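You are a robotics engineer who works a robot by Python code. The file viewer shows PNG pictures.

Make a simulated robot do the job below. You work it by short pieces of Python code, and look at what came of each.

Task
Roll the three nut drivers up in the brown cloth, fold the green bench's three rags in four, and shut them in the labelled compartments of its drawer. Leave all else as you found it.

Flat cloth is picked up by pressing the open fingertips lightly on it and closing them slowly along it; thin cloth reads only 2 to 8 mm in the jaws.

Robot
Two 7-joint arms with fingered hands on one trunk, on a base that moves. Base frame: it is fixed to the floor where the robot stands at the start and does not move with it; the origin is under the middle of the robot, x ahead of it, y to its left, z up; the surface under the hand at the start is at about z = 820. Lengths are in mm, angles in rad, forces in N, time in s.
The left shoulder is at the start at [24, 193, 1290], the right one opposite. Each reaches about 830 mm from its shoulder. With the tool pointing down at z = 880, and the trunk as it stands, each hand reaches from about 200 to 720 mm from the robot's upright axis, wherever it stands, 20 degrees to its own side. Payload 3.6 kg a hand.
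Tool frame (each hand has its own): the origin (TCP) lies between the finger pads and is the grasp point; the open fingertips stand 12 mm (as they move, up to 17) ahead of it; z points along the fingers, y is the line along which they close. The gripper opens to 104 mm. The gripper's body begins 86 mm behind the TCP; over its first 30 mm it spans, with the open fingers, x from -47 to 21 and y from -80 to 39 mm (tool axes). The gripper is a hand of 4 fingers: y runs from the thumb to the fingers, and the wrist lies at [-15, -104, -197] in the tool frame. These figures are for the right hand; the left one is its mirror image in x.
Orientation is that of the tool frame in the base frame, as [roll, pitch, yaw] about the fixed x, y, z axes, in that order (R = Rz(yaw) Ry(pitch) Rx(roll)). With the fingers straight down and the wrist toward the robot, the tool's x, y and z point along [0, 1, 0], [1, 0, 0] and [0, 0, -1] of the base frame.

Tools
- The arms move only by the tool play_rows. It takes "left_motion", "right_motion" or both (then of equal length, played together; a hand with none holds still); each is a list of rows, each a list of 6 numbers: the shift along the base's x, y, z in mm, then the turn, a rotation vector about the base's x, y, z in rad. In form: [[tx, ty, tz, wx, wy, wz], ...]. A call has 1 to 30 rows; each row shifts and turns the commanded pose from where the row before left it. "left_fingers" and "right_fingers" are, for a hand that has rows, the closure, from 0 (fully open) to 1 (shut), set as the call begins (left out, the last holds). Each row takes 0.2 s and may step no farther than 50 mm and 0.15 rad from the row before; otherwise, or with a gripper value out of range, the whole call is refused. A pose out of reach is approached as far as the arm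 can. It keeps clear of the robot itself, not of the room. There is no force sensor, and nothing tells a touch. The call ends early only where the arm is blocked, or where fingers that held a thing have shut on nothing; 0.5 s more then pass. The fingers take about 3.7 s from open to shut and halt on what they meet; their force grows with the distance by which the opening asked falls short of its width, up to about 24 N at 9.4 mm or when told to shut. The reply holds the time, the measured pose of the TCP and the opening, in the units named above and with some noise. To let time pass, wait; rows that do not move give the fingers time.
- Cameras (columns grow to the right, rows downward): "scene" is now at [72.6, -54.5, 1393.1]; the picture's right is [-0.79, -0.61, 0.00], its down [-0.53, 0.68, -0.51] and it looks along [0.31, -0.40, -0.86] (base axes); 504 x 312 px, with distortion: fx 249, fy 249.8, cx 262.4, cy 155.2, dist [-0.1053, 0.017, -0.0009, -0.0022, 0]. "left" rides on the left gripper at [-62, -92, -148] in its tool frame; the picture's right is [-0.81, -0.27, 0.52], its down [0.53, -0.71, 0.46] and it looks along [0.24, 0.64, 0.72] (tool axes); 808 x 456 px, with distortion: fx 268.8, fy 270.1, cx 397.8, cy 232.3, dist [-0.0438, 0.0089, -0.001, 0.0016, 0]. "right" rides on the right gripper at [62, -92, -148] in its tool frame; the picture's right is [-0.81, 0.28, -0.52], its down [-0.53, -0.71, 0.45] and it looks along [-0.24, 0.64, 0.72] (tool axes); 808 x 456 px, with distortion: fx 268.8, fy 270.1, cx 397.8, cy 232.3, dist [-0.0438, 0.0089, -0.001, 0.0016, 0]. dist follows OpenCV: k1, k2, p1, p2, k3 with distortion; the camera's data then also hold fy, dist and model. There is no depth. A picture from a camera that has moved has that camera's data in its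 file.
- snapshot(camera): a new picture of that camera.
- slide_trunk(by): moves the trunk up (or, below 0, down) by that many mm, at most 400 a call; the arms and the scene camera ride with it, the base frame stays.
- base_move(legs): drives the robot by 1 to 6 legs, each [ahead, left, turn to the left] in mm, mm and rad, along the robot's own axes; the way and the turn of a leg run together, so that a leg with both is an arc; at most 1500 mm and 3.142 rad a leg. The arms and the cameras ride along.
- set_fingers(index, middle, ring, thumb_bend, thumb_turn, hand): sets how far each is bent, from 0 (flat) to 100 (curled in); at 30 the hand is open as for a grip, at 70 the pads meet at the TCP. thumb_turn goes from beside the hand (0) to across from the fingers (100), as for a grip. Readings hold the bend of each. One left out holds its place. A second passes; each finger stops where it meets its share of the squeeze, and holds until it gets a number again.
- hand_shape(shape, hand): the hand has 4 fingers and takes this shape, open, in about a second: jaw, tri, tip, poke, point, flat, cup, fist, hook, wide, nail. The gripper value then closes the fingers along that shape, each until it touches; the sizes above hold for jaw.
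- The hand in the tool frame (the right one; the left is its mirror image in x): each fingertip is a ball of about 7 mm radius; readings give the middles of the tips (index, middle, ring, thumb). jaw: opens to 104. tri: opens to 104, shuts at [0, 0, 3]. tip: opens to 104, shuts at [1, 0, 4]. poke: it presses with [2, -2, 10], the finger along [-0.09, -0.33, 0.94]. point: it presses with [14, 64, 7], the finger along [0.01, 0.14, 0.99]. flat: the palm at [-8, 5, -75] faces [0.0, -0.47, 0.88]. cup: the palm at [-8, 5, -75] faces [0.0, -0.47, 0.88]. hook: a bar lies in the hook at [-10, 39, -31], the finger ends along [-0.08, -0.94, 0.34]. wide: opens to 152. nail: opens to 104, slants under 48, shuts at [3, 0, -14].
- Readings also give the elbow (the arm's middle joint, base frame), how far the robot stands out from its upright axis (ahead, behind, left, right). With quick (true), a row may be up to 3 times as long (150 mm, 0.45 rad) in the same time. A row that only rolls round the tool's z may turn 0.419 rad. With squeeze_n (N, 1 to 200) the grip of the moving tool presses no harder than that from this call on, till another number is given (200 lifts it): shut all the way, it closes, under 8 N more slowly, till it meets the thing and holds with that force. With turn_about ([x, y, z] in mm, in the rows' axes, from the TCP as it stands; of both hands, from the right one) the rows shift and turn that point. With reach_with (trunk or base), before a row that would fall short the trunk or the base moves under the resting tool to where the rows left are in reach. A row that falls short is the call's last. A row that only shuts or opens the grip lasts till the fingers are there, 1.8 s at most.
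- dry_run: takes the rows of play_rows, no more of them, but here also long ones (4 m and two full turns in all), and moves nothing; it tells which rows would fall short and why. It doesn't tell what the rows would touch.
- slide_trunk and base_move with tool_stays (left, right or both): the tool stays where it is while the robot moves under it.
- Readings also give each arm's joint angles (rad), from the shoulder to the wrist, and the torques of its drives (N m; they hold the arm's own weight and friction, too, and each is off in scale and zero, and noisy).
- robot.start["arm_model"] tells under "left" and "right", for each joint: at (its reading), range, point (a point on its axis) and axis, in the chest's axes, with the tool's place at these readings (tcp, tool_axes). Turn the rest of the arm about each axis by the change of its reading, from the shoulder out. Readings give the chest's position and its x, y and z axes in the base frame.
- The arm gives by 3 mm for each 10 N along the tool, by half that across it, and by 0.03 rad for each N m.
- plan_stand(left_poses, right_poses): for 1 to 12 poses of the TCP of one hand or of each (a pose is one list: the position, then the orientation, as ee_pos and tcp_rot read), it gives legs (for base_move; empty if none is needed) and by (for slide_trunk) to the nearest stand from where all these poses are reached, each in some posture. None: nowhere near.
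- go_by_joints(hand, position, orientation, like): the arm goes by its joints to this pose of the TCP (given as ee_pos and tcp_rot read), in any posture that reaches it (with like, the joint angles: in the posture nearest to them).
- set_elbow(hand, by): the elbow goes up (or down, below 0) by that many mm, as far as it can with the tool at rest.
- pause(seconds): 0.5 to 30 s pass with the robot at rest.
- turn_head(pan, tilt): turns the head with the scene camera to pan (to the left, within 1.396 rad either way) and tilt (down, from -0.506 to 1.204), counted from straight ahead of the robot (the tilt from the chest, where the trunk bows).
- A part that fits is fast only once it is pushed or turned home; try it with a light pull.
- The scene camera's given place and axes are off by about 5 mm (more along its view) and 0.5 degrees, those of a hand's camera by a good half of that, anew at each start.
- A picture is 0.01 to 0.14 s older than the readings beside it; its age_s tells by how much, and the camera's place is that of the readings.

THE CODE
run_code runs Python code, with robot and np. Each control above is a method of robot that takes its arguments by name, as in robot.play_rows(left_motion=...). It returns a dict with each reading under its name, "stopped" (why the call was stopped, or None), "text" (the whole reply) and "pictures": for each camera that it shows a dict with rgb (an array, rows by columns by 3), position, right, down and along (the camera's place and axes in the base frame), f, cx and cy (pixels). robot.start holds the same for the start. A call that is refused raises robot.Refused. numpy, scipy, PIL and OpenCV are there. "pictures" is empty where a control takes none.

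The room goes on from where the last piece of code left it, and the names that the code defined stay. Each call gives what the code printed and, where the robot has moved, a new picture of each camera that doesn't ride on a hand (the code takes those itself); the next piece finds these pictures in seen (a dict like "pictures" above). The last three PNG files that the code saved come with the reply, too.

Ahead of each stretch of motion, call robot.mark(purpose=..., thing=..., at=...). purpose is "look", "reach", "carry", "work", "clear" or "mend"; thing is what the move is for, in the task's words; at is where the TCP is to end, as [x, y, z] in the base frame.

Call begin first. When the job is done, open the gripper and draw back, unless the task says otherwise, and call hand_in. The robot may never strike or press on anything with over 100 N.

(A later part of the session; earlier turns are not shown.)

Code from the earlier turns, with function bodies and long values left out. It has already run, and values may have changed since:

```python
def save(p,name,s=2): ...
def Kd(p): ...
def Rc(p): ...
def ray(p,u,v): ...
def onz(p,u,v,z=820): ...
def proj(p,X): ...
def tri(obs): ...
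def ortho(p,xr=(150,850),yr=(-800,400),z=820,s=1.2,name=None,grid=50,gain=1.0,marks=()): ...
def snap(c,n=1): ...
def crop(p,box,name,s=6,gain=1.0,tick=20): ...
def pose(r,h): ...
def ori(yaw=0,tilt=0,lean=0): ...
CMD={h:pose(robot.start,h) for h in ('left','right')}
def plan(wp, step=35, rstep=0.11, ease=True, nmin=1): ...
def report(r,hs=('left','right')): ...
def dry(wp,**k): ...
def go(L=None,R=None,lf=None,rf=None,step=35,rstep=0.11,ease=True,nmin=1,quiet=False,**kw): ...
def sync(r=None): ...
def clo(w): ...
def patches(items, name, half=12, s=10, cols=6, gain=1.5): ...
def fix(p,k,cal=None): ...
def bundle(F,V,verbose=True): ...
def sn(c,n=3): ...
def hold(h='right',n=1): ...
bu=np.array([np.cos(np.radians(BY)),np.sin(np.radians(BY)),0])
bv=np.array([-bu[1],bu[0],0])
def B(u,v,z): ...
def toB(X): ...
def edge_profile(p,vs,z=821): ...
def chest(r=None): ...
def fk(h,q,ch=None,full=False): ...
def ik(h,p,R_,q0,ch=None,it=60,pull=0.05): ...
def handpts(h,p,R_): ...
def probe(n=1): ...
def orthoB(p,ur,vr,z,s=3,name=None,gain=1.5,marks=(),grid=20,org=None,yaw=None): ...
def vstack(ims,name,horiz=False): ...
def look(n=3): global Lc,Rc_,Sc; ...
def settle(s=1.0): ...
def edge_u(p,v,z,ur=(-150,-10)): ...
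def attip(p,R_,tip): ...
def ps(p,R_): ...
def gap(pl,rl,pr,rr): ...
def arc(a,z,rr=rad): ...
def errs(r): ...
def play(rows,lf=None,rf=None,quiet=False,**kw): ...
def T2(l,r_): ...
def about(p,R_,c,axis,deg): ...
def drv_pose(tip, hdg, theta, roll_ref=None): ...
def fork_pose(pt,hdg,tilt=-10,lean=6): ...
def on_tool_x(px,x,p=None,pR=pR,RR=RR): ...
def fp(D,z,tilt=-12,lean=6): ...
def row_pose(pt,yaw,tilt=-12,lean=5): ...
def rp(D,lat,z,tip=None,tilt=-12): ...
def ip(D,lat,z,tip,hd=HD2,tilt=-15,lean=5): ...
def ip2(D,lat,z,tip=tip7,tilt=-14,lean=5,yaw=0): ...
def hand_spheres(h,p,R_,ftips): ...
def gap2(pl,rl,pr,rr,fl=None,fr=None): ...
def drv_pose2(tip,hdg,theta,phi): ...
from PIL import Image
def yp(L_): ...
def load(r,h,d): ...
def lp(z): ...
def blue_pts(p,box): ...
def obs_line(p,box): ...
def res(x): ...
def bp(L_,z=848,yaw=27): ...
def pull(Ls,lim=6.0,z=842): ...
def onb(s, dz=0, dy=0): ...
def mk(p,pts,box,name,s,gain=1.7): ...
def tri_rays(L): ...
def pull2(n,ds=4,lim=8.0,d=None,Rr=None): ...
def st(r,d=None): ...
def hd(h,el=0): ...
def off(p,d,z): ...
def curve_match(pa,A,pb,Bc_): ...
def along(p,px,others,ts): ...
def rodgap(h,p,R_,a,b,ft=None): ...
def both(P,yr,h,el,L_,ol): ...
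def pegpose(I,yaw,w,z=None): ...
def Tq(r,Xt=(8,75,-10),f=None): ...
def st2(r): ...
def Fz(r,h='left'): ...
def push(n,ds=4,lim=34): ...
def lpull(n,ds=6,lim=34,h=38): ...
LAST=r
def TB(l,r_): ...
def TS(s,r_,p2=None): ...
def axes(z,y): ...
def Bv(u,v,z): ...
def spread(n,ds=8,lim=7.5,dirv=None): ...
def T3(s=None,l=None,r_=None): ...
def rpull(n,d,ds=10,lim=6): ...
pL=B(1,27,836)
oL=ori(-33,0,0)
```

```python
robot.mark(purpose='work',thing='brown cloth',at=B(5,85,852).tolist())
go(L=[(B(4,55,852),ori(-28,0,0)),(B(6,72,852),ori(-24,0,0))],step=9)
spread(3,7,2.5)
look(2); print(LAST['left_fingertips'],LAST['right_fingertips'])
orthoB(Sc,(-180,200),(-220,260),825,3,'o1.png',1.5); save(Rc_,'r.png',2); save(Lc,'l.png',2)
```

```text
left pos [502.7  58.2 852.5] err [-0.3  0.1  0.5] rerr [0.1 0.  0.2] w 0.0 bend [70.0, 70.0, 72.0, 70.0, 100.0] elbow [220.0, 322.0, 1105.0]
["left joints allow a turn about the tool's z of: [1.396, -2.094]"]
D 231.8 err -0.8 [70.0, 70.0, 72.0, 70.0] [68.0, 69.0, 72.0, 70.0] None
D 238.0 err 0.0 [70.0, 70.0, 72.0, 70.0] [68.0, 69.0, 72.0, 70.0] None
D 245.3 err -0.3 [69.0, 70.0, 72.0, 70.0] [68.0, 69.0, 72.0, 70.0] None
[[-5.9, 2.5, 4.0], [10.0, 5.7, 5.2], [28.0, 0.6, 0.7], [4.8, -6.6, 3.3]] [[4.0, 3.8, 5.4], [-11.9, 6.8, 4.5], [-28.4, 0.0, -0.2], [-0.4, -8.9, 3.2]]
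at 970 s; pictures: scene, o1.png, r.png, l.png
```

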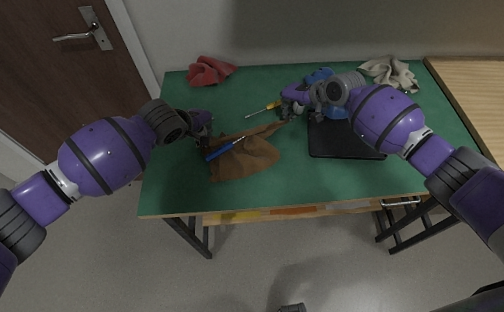

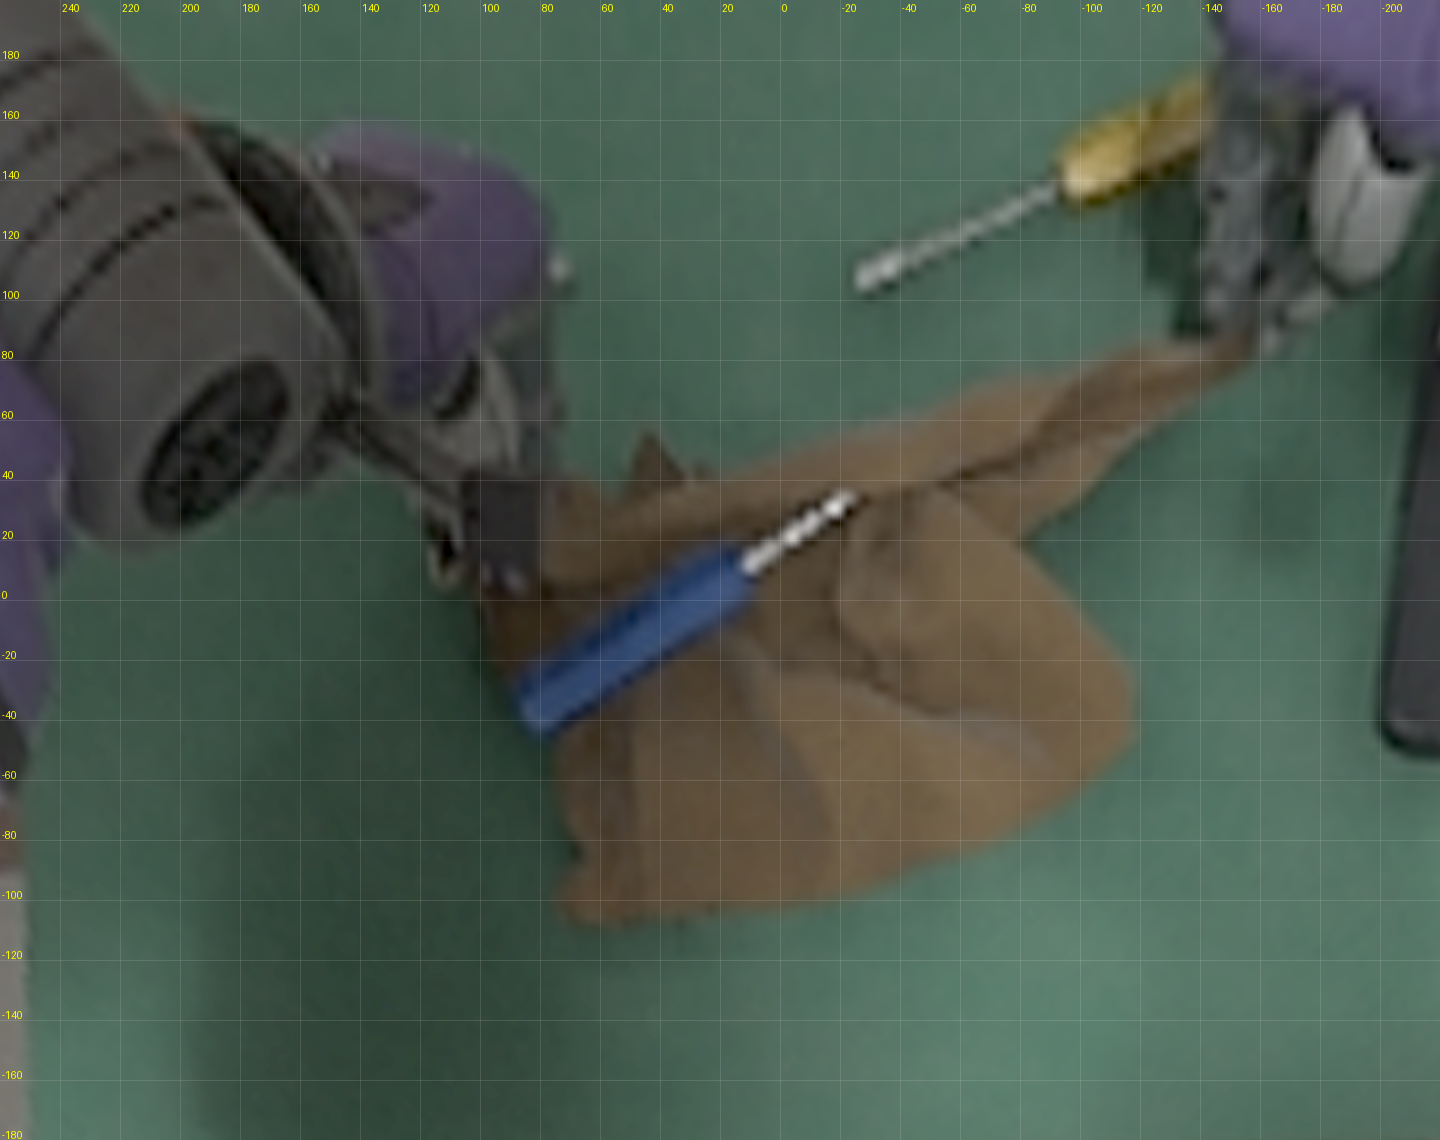

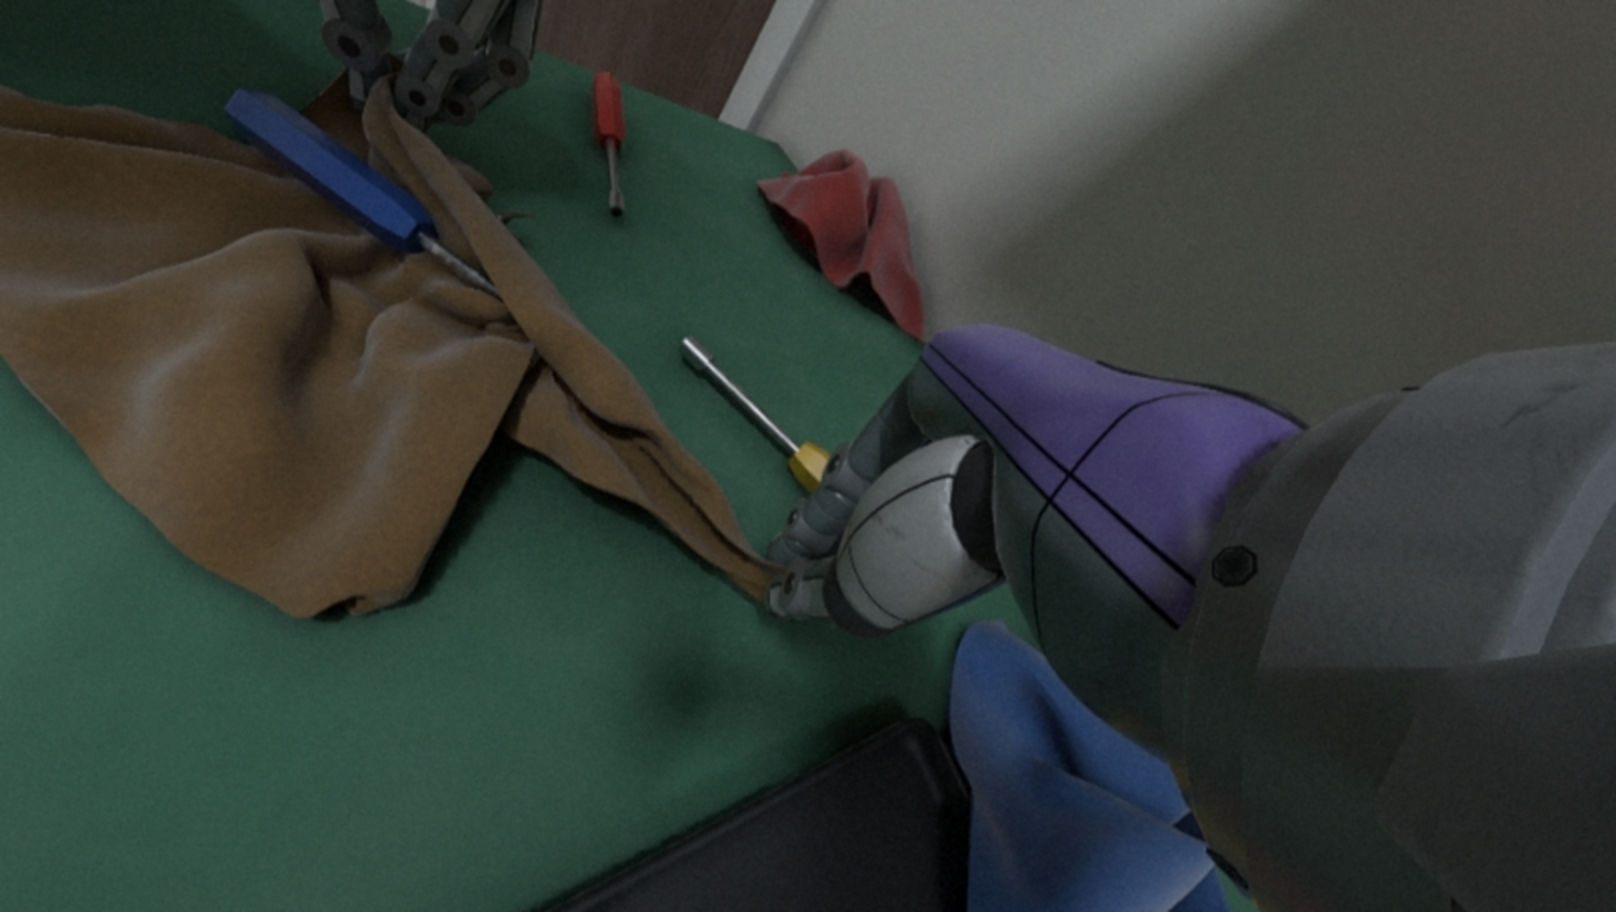

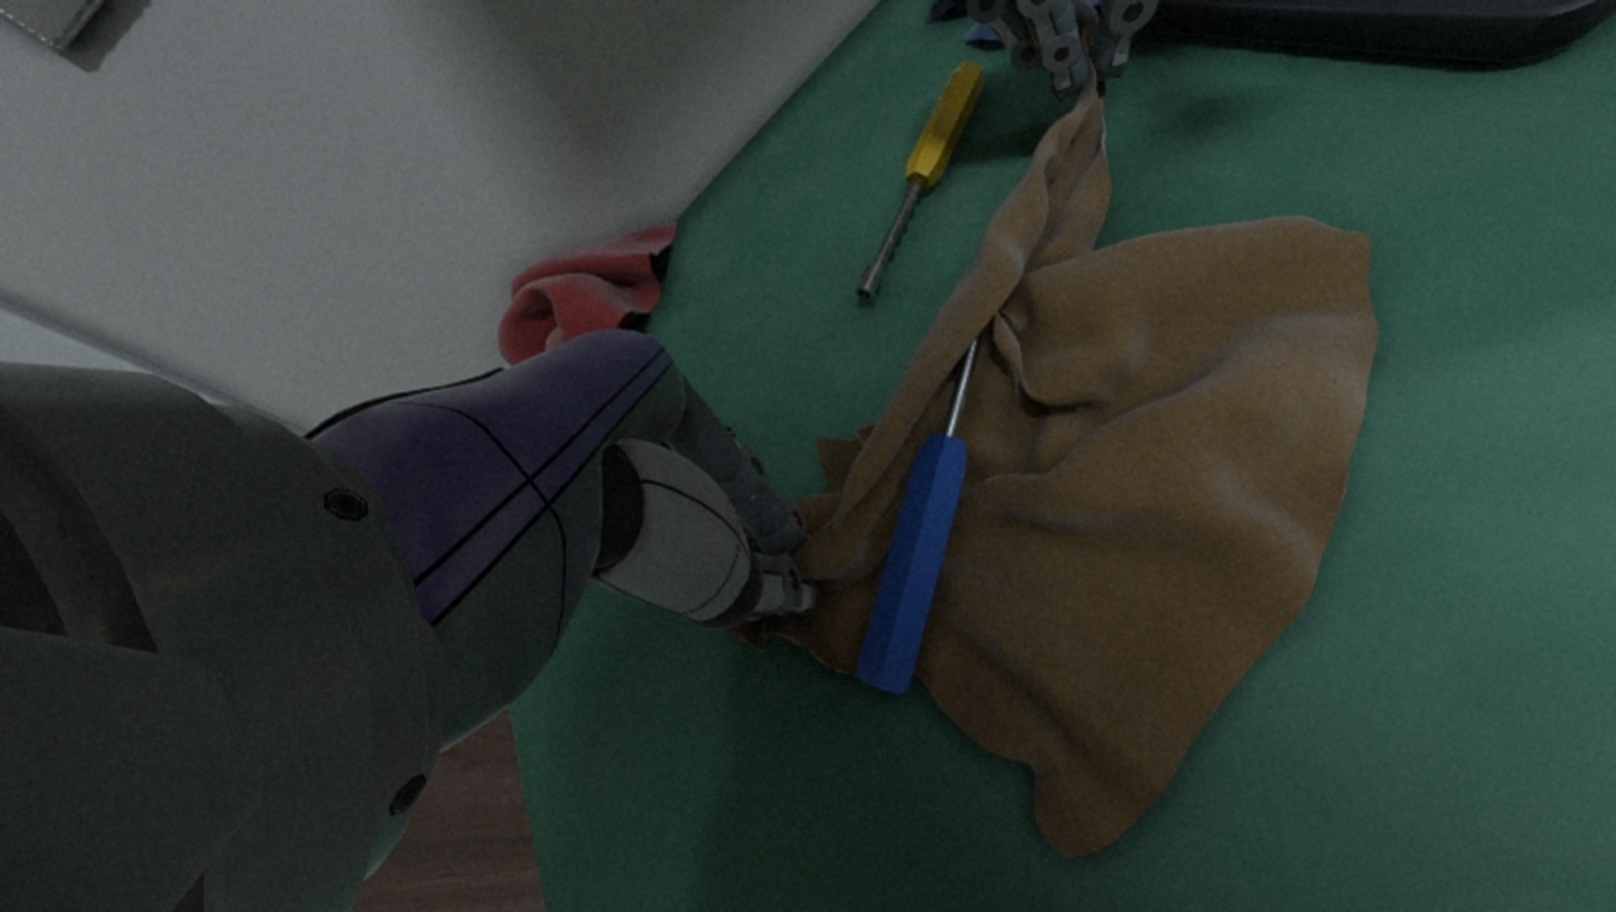

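```python
dl=Bv(22,6,22)
go(L=[(CMD['left'][0]+dl+bu*6,CMD['left'][1])],R=[(CMD['right'][0]+dl,CMD['right'][1])],step=8)
look(3); print(LAST['left_fingertips'],LAST['right_fingertips'])
orthoB(Sc,(-180,200),(-220,260),825,3,'o1.png',1.5); crop(Rc_,(100,20,400,320),'r.png',4,1.8); crop(Lc,(400,40,700,340),'l.png',4,1.8)
```

```text
left pos [529.6  70.4 873.7] err [-0.1 -0.4 -0.1] rerr [0.1 0.  0.1] w 0.0 bend [70.0, 70.0, 72.0, 70.0, 100.0] elbow [231.0, 321.0, 1119.0]
right pos [ 566.2 -170.4  878.1] err [ 0.5 -0.6 -0.1] rerr [-0.4  0.1  0.2] w 0.0 bend [68.0, 69.0, 72.0, 70.0, 100.0] elbow [190.0, -338.0, 1086.0]
["left joints allow a turn about the tool's z of: [1.222, -1.92]", "right joints allow a turn about the tool's z of: [2.443, -0.873]"]
[[-5.9, 2.5, 4.0], [10.0, 5.7, 5.2], [28.0, 0.6, 0.7], [4.8, -6.6, 3.3]] [[4.0, 3.8, 5.4], [-11.9, 6.8, 4.5], [-28.4, 0.0, -0.2], [-0.4, -8.9, 3.2]]
at 972 s; pictures: scene, o1.png, r.png, l.png
```

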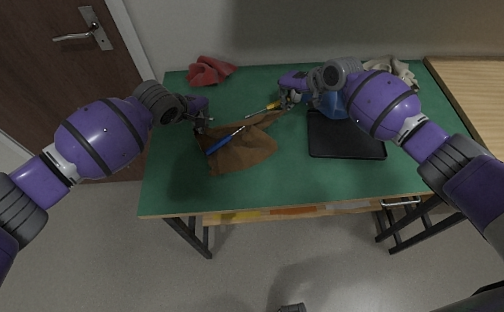

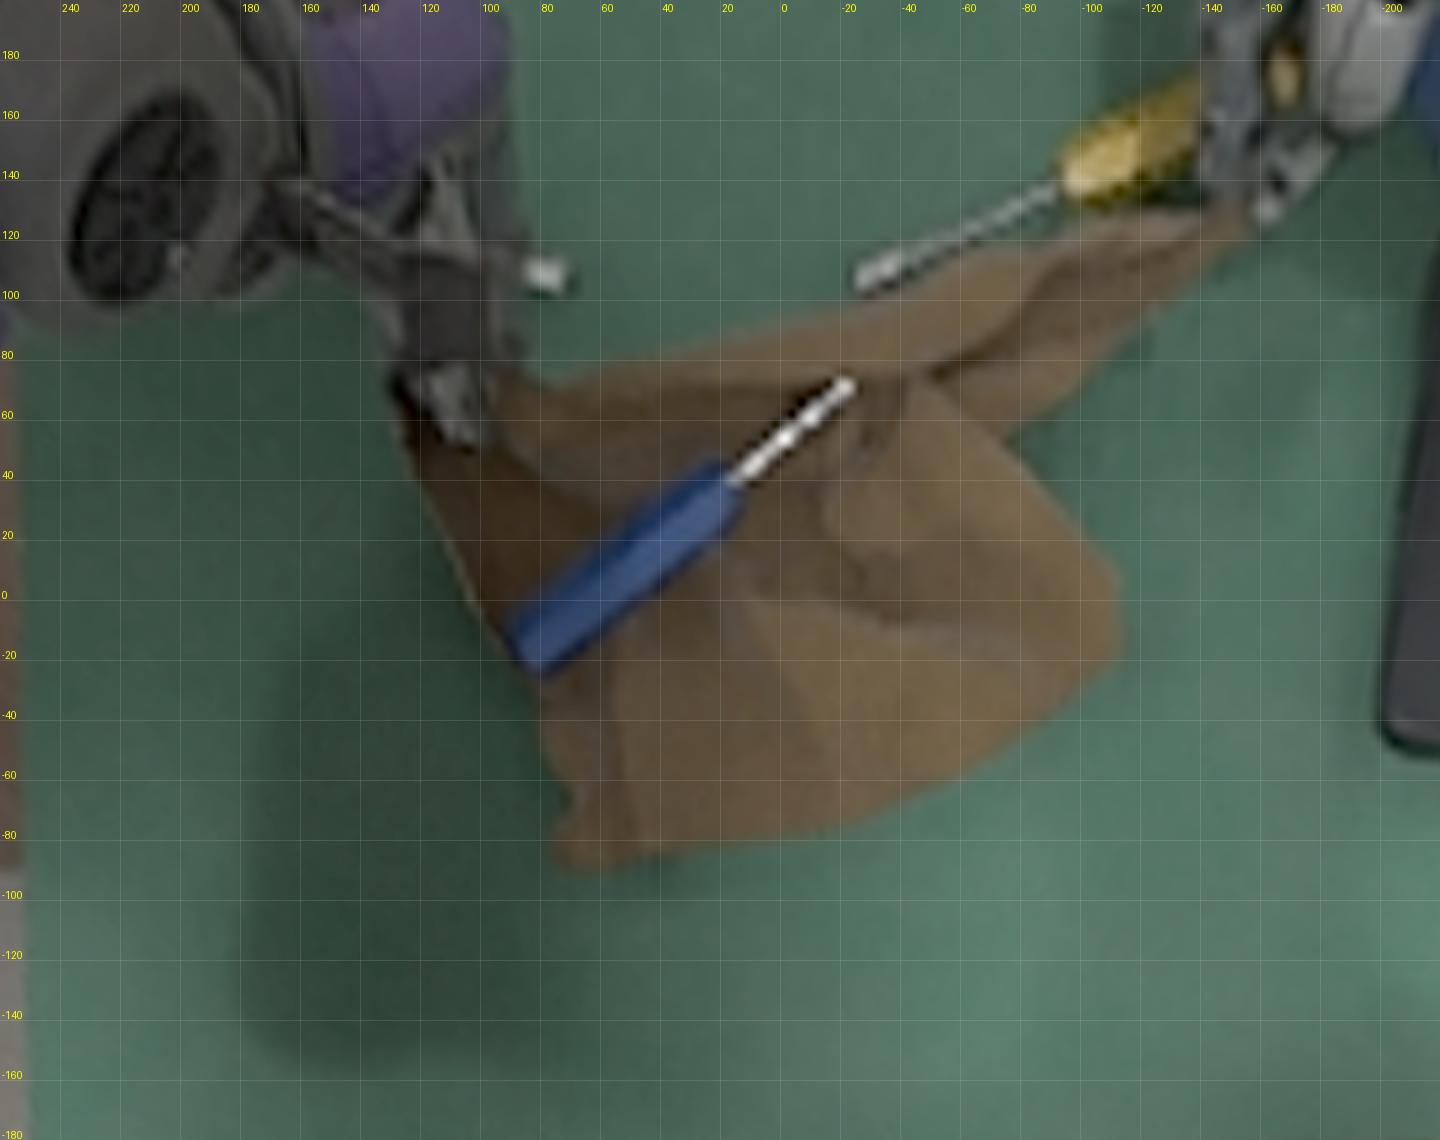

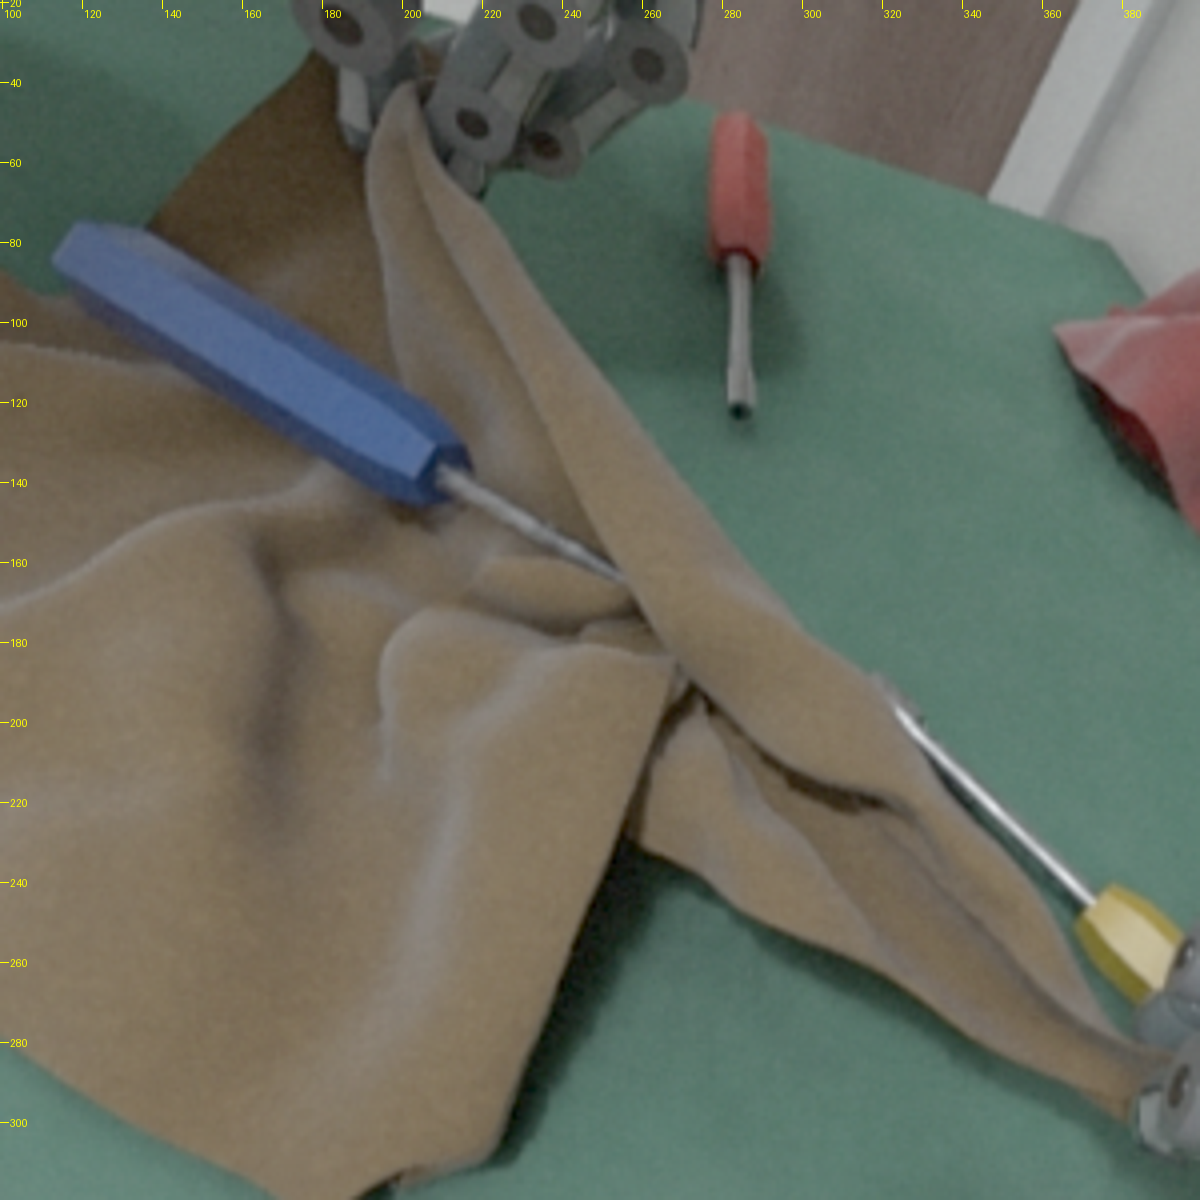

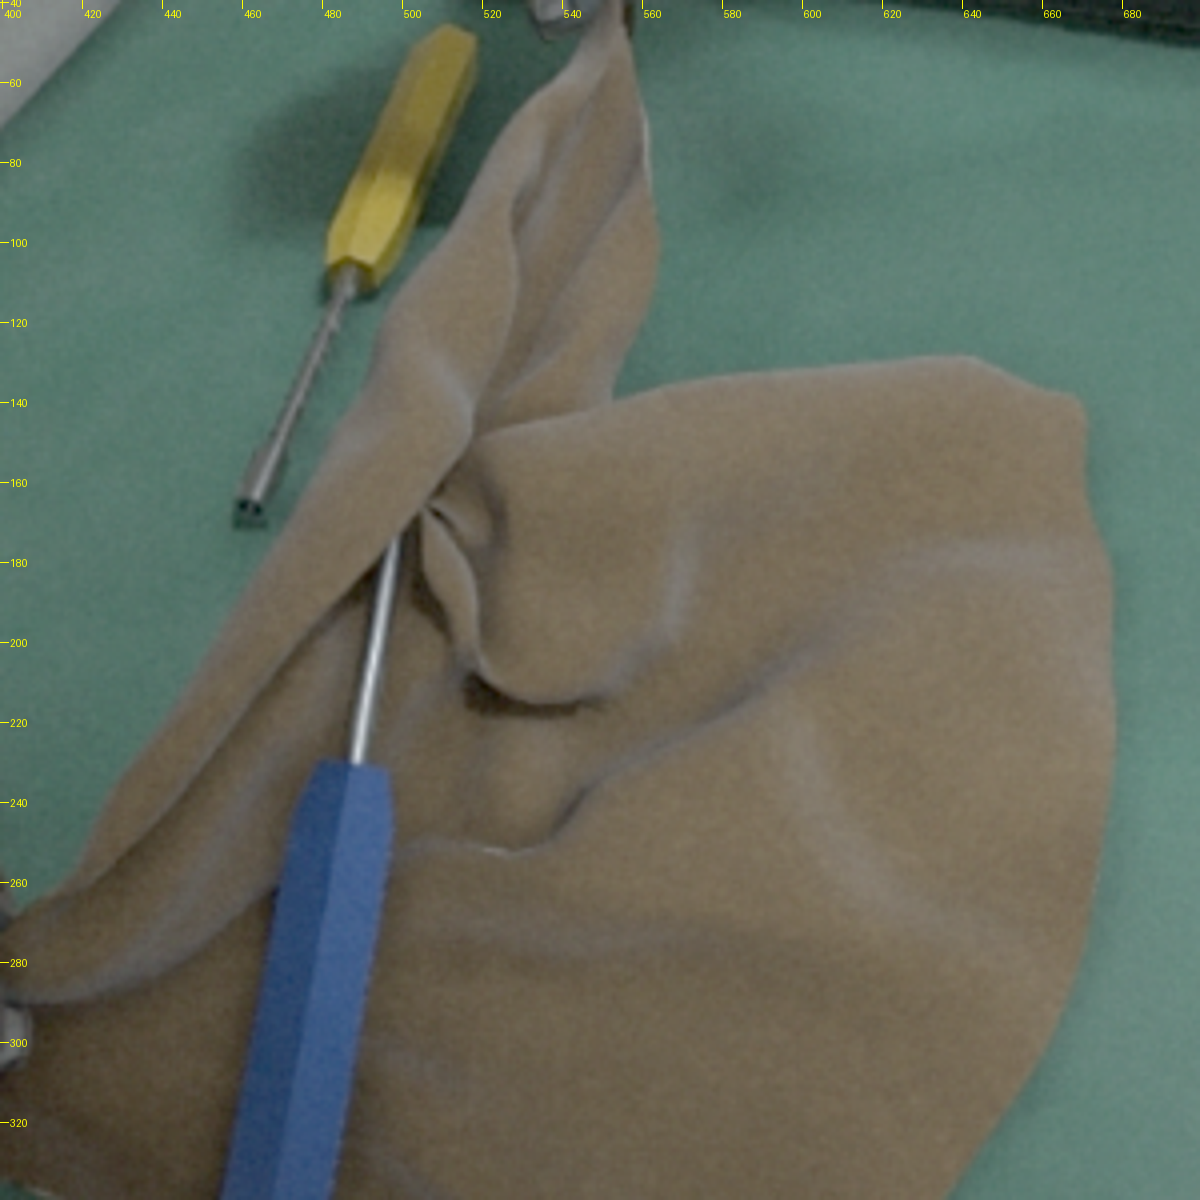

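```python
robot.mark(purpose='carry',thing='brown cloth',at=B(22,94,837).tolist())
go(L=[(B(28,92,855),ori(-22,0,0)),(B(24,94,837),ori(-20,0,0))],R=[(B(84,-146,858),ori(32,-5,0)),(B(72,-144,837),ori(30,0,0))],step=9)
robot.mark(purpose='clear',thing='brown cloth',at=B(15,100,890).tolist())
play(hold(['left','right'],1),lf=clo(32),rf=clo(36),quiet=True)
go(L=[(B(24,96,860),ori(-20,0,0)),(B(12,98,895),ori(-12,0,0))],R=[(B(72,-146,860),ori(30,0,0)),(B(90,-146,895),ori(24,0,0))],step=[12,22])
look(3)
orthoB(Sc,(-160,220),(-220,260),827,3,'o1.png',1.5); save(Rc_,'r.png',2); save(Lc,'l.png',2)
```

```text
left pos [523.8  77.4 837.4] err [ 0.2 -0.2  0.4] rerr [0.  0.1 0.1] w 0.0 bend [69.0, 70.0, 72.0, 70.0, 100.0] elbow [221.0, 314.0, 1101.0]
right pos [ 541.2 -164.8  836.6] err [ 0.2 -0.2 -0.4] rerr [-0.4  0.   0.4] w 0.0 bend [68.0, 69.0, 72.0, 70.0, 100.0] elbow [189.0, -325.0, 1075.0]
["left joints allow a turn about the tool's z of: [1.222, -1.745]", "right joints allow a turn about the tool's z of: [2.094, -0.873]"]
left pos [512.1  83.  895.6] err [-0.2 -0.1  0.6] rerr [-0.  -0.2  0.2] w 33.3 bend [58.0, 58.0, 57.0, 57.0, 100.0] elbow [220.0, 334.0, 1115.0]
right pos [ 559.6 -169.5  894.7] err [ 1.  -0.6 -0.3] rerr [-0.3 -0.   0. ] w 37.0 bend [57.0, 56.0, 56.0, 56.0, 100.0] elbow [201.0, -332.0, 1092.0]
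["left joints allow a turn about the tool's z of: [1.745, -1.92]", "right joints allow a turn about the tool's z of: [2.094, -1.047]"]
at 976 s; pictures: scene, o1.png, r.png, l.png
```

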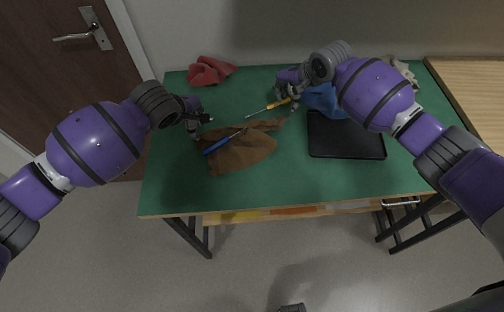

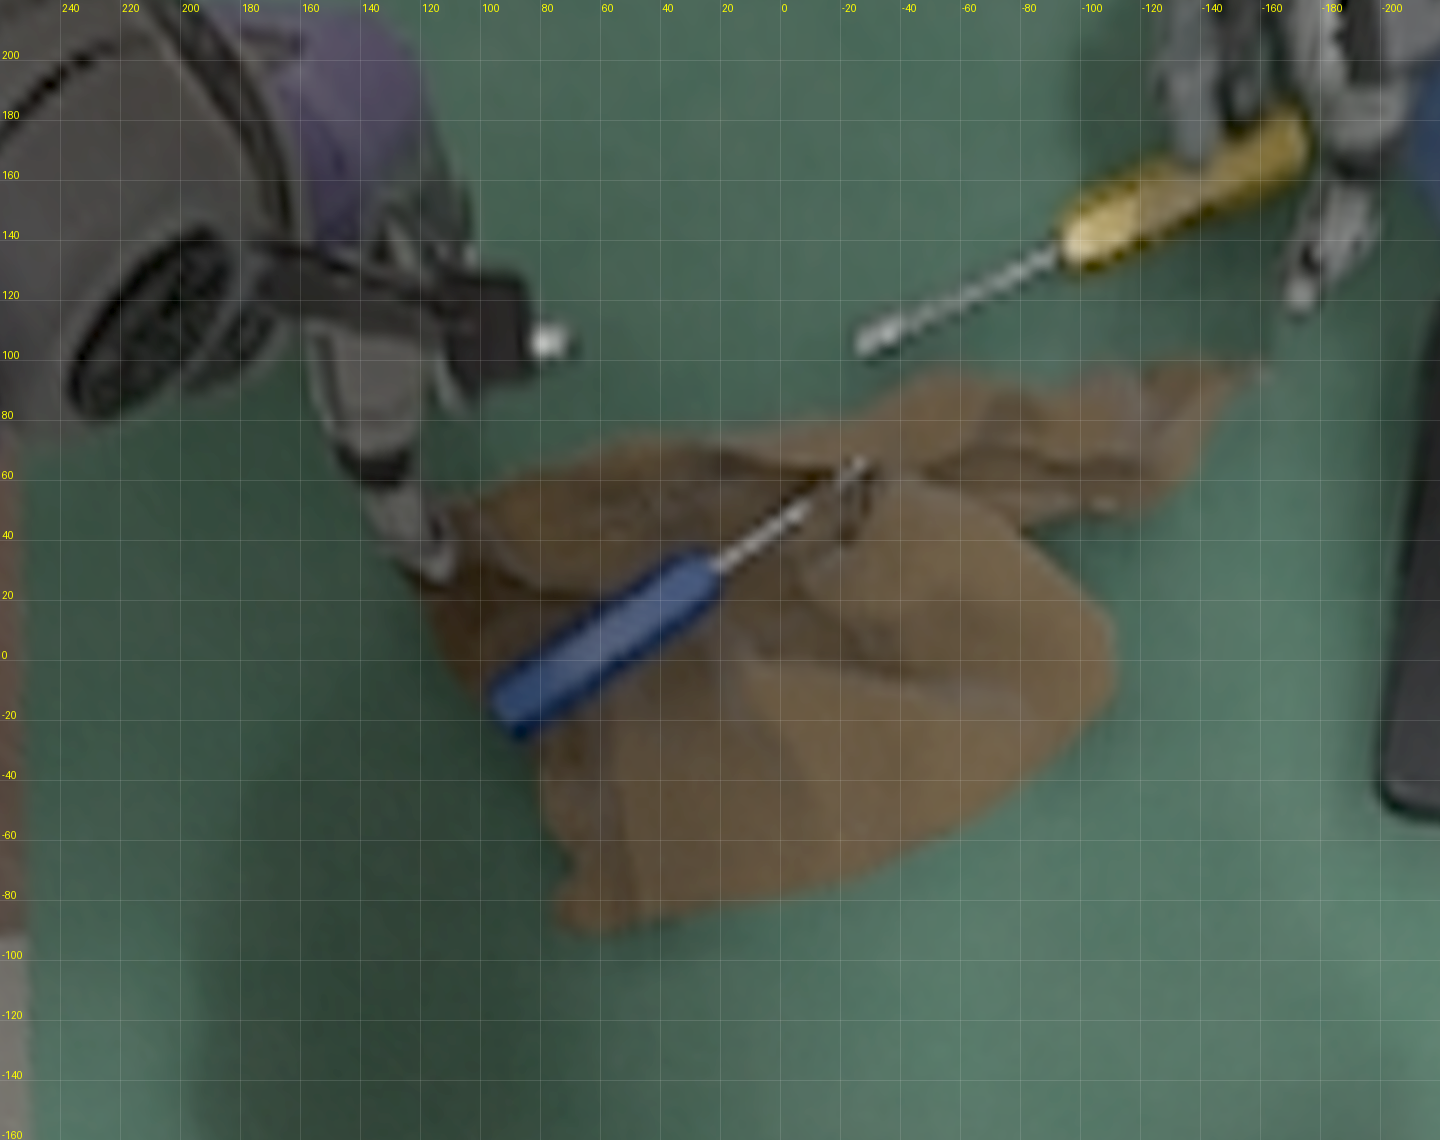

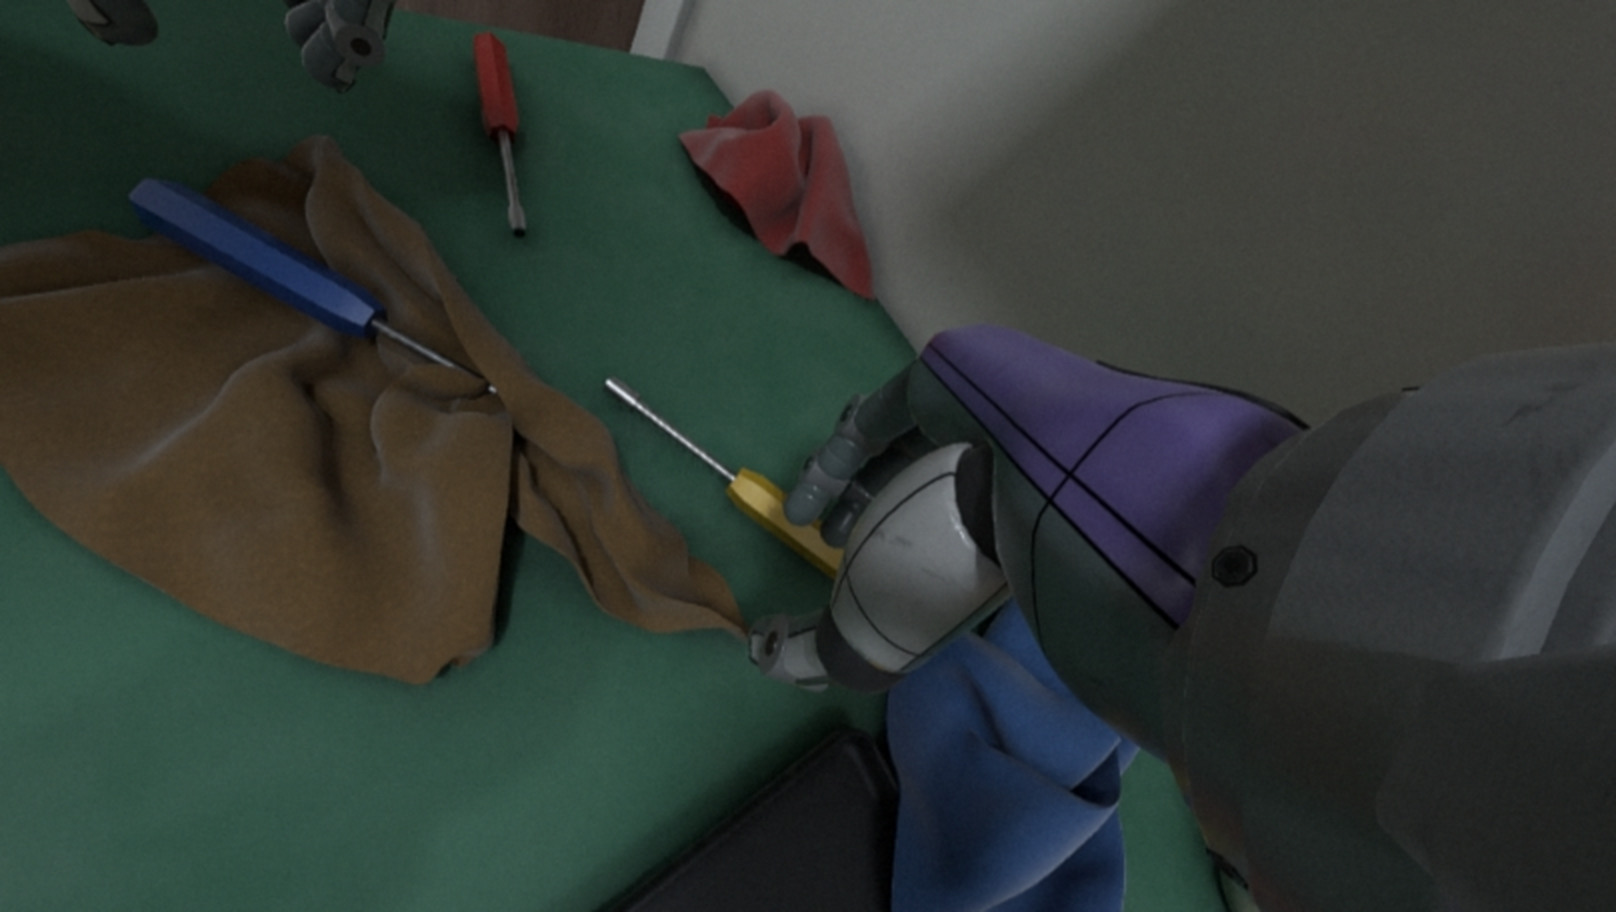

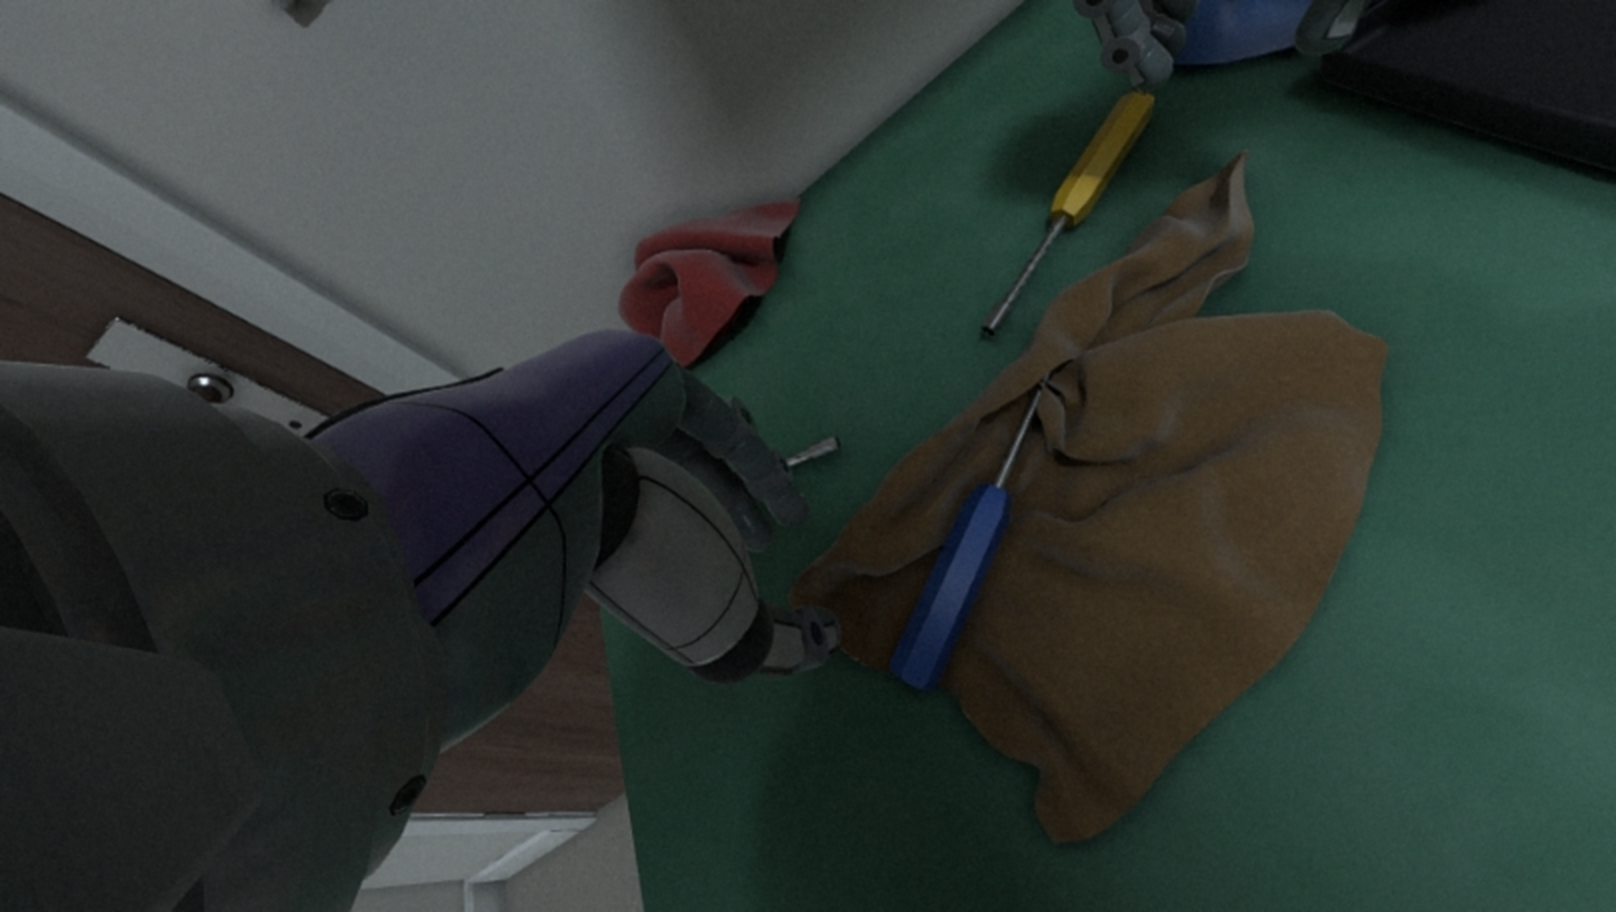

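```python
print('blue sh',T3(None,(499,243),(188,161)))
print('blue butt',T3(None,(457,338),(70,96)))
print('yel junction',T3(None,(531,110),(368,241)),'tip',T3(None,(494,165),(304,190)))
print('red tip',T3(None,(418,221),(259,116)))
a=orthoB(Rc_,(60,200),(40,260),829,4,None,1.9); b=orthoB(Lc,(60,200),(-200,20),829,4,None,1.9)
I=Image.new('RGB',(a.width*2,a.height)); I.paste(a,(0,0)); I.paste(b,(a.width,0)); I.save('o1.png')
orthoB(Lc,(-110,120),(-180,140),833,4,'o2.png',1.9);orthoB(Rc_,(-110,120),(-180,140),833,4,'o3.png',1.9)
```

```text
blue sh (array([ 24.,  20., 837.]), array([0.2, 0.2]), 98)
blue butt (array([-23.,  89., 837.]), array([0.4, 0.4]), 69)
yel junction (array([139., -97., 824.]), array([0.1, 0.1]), 243) tip (array([103., -26., 830.]), array([0.4, 0.4]), 167)
red tip (array([105.,  70., 828.]), array([0.1, 0.1]), 118)
at 976 s; pictures: o1.png, o2.png, o3.png
```

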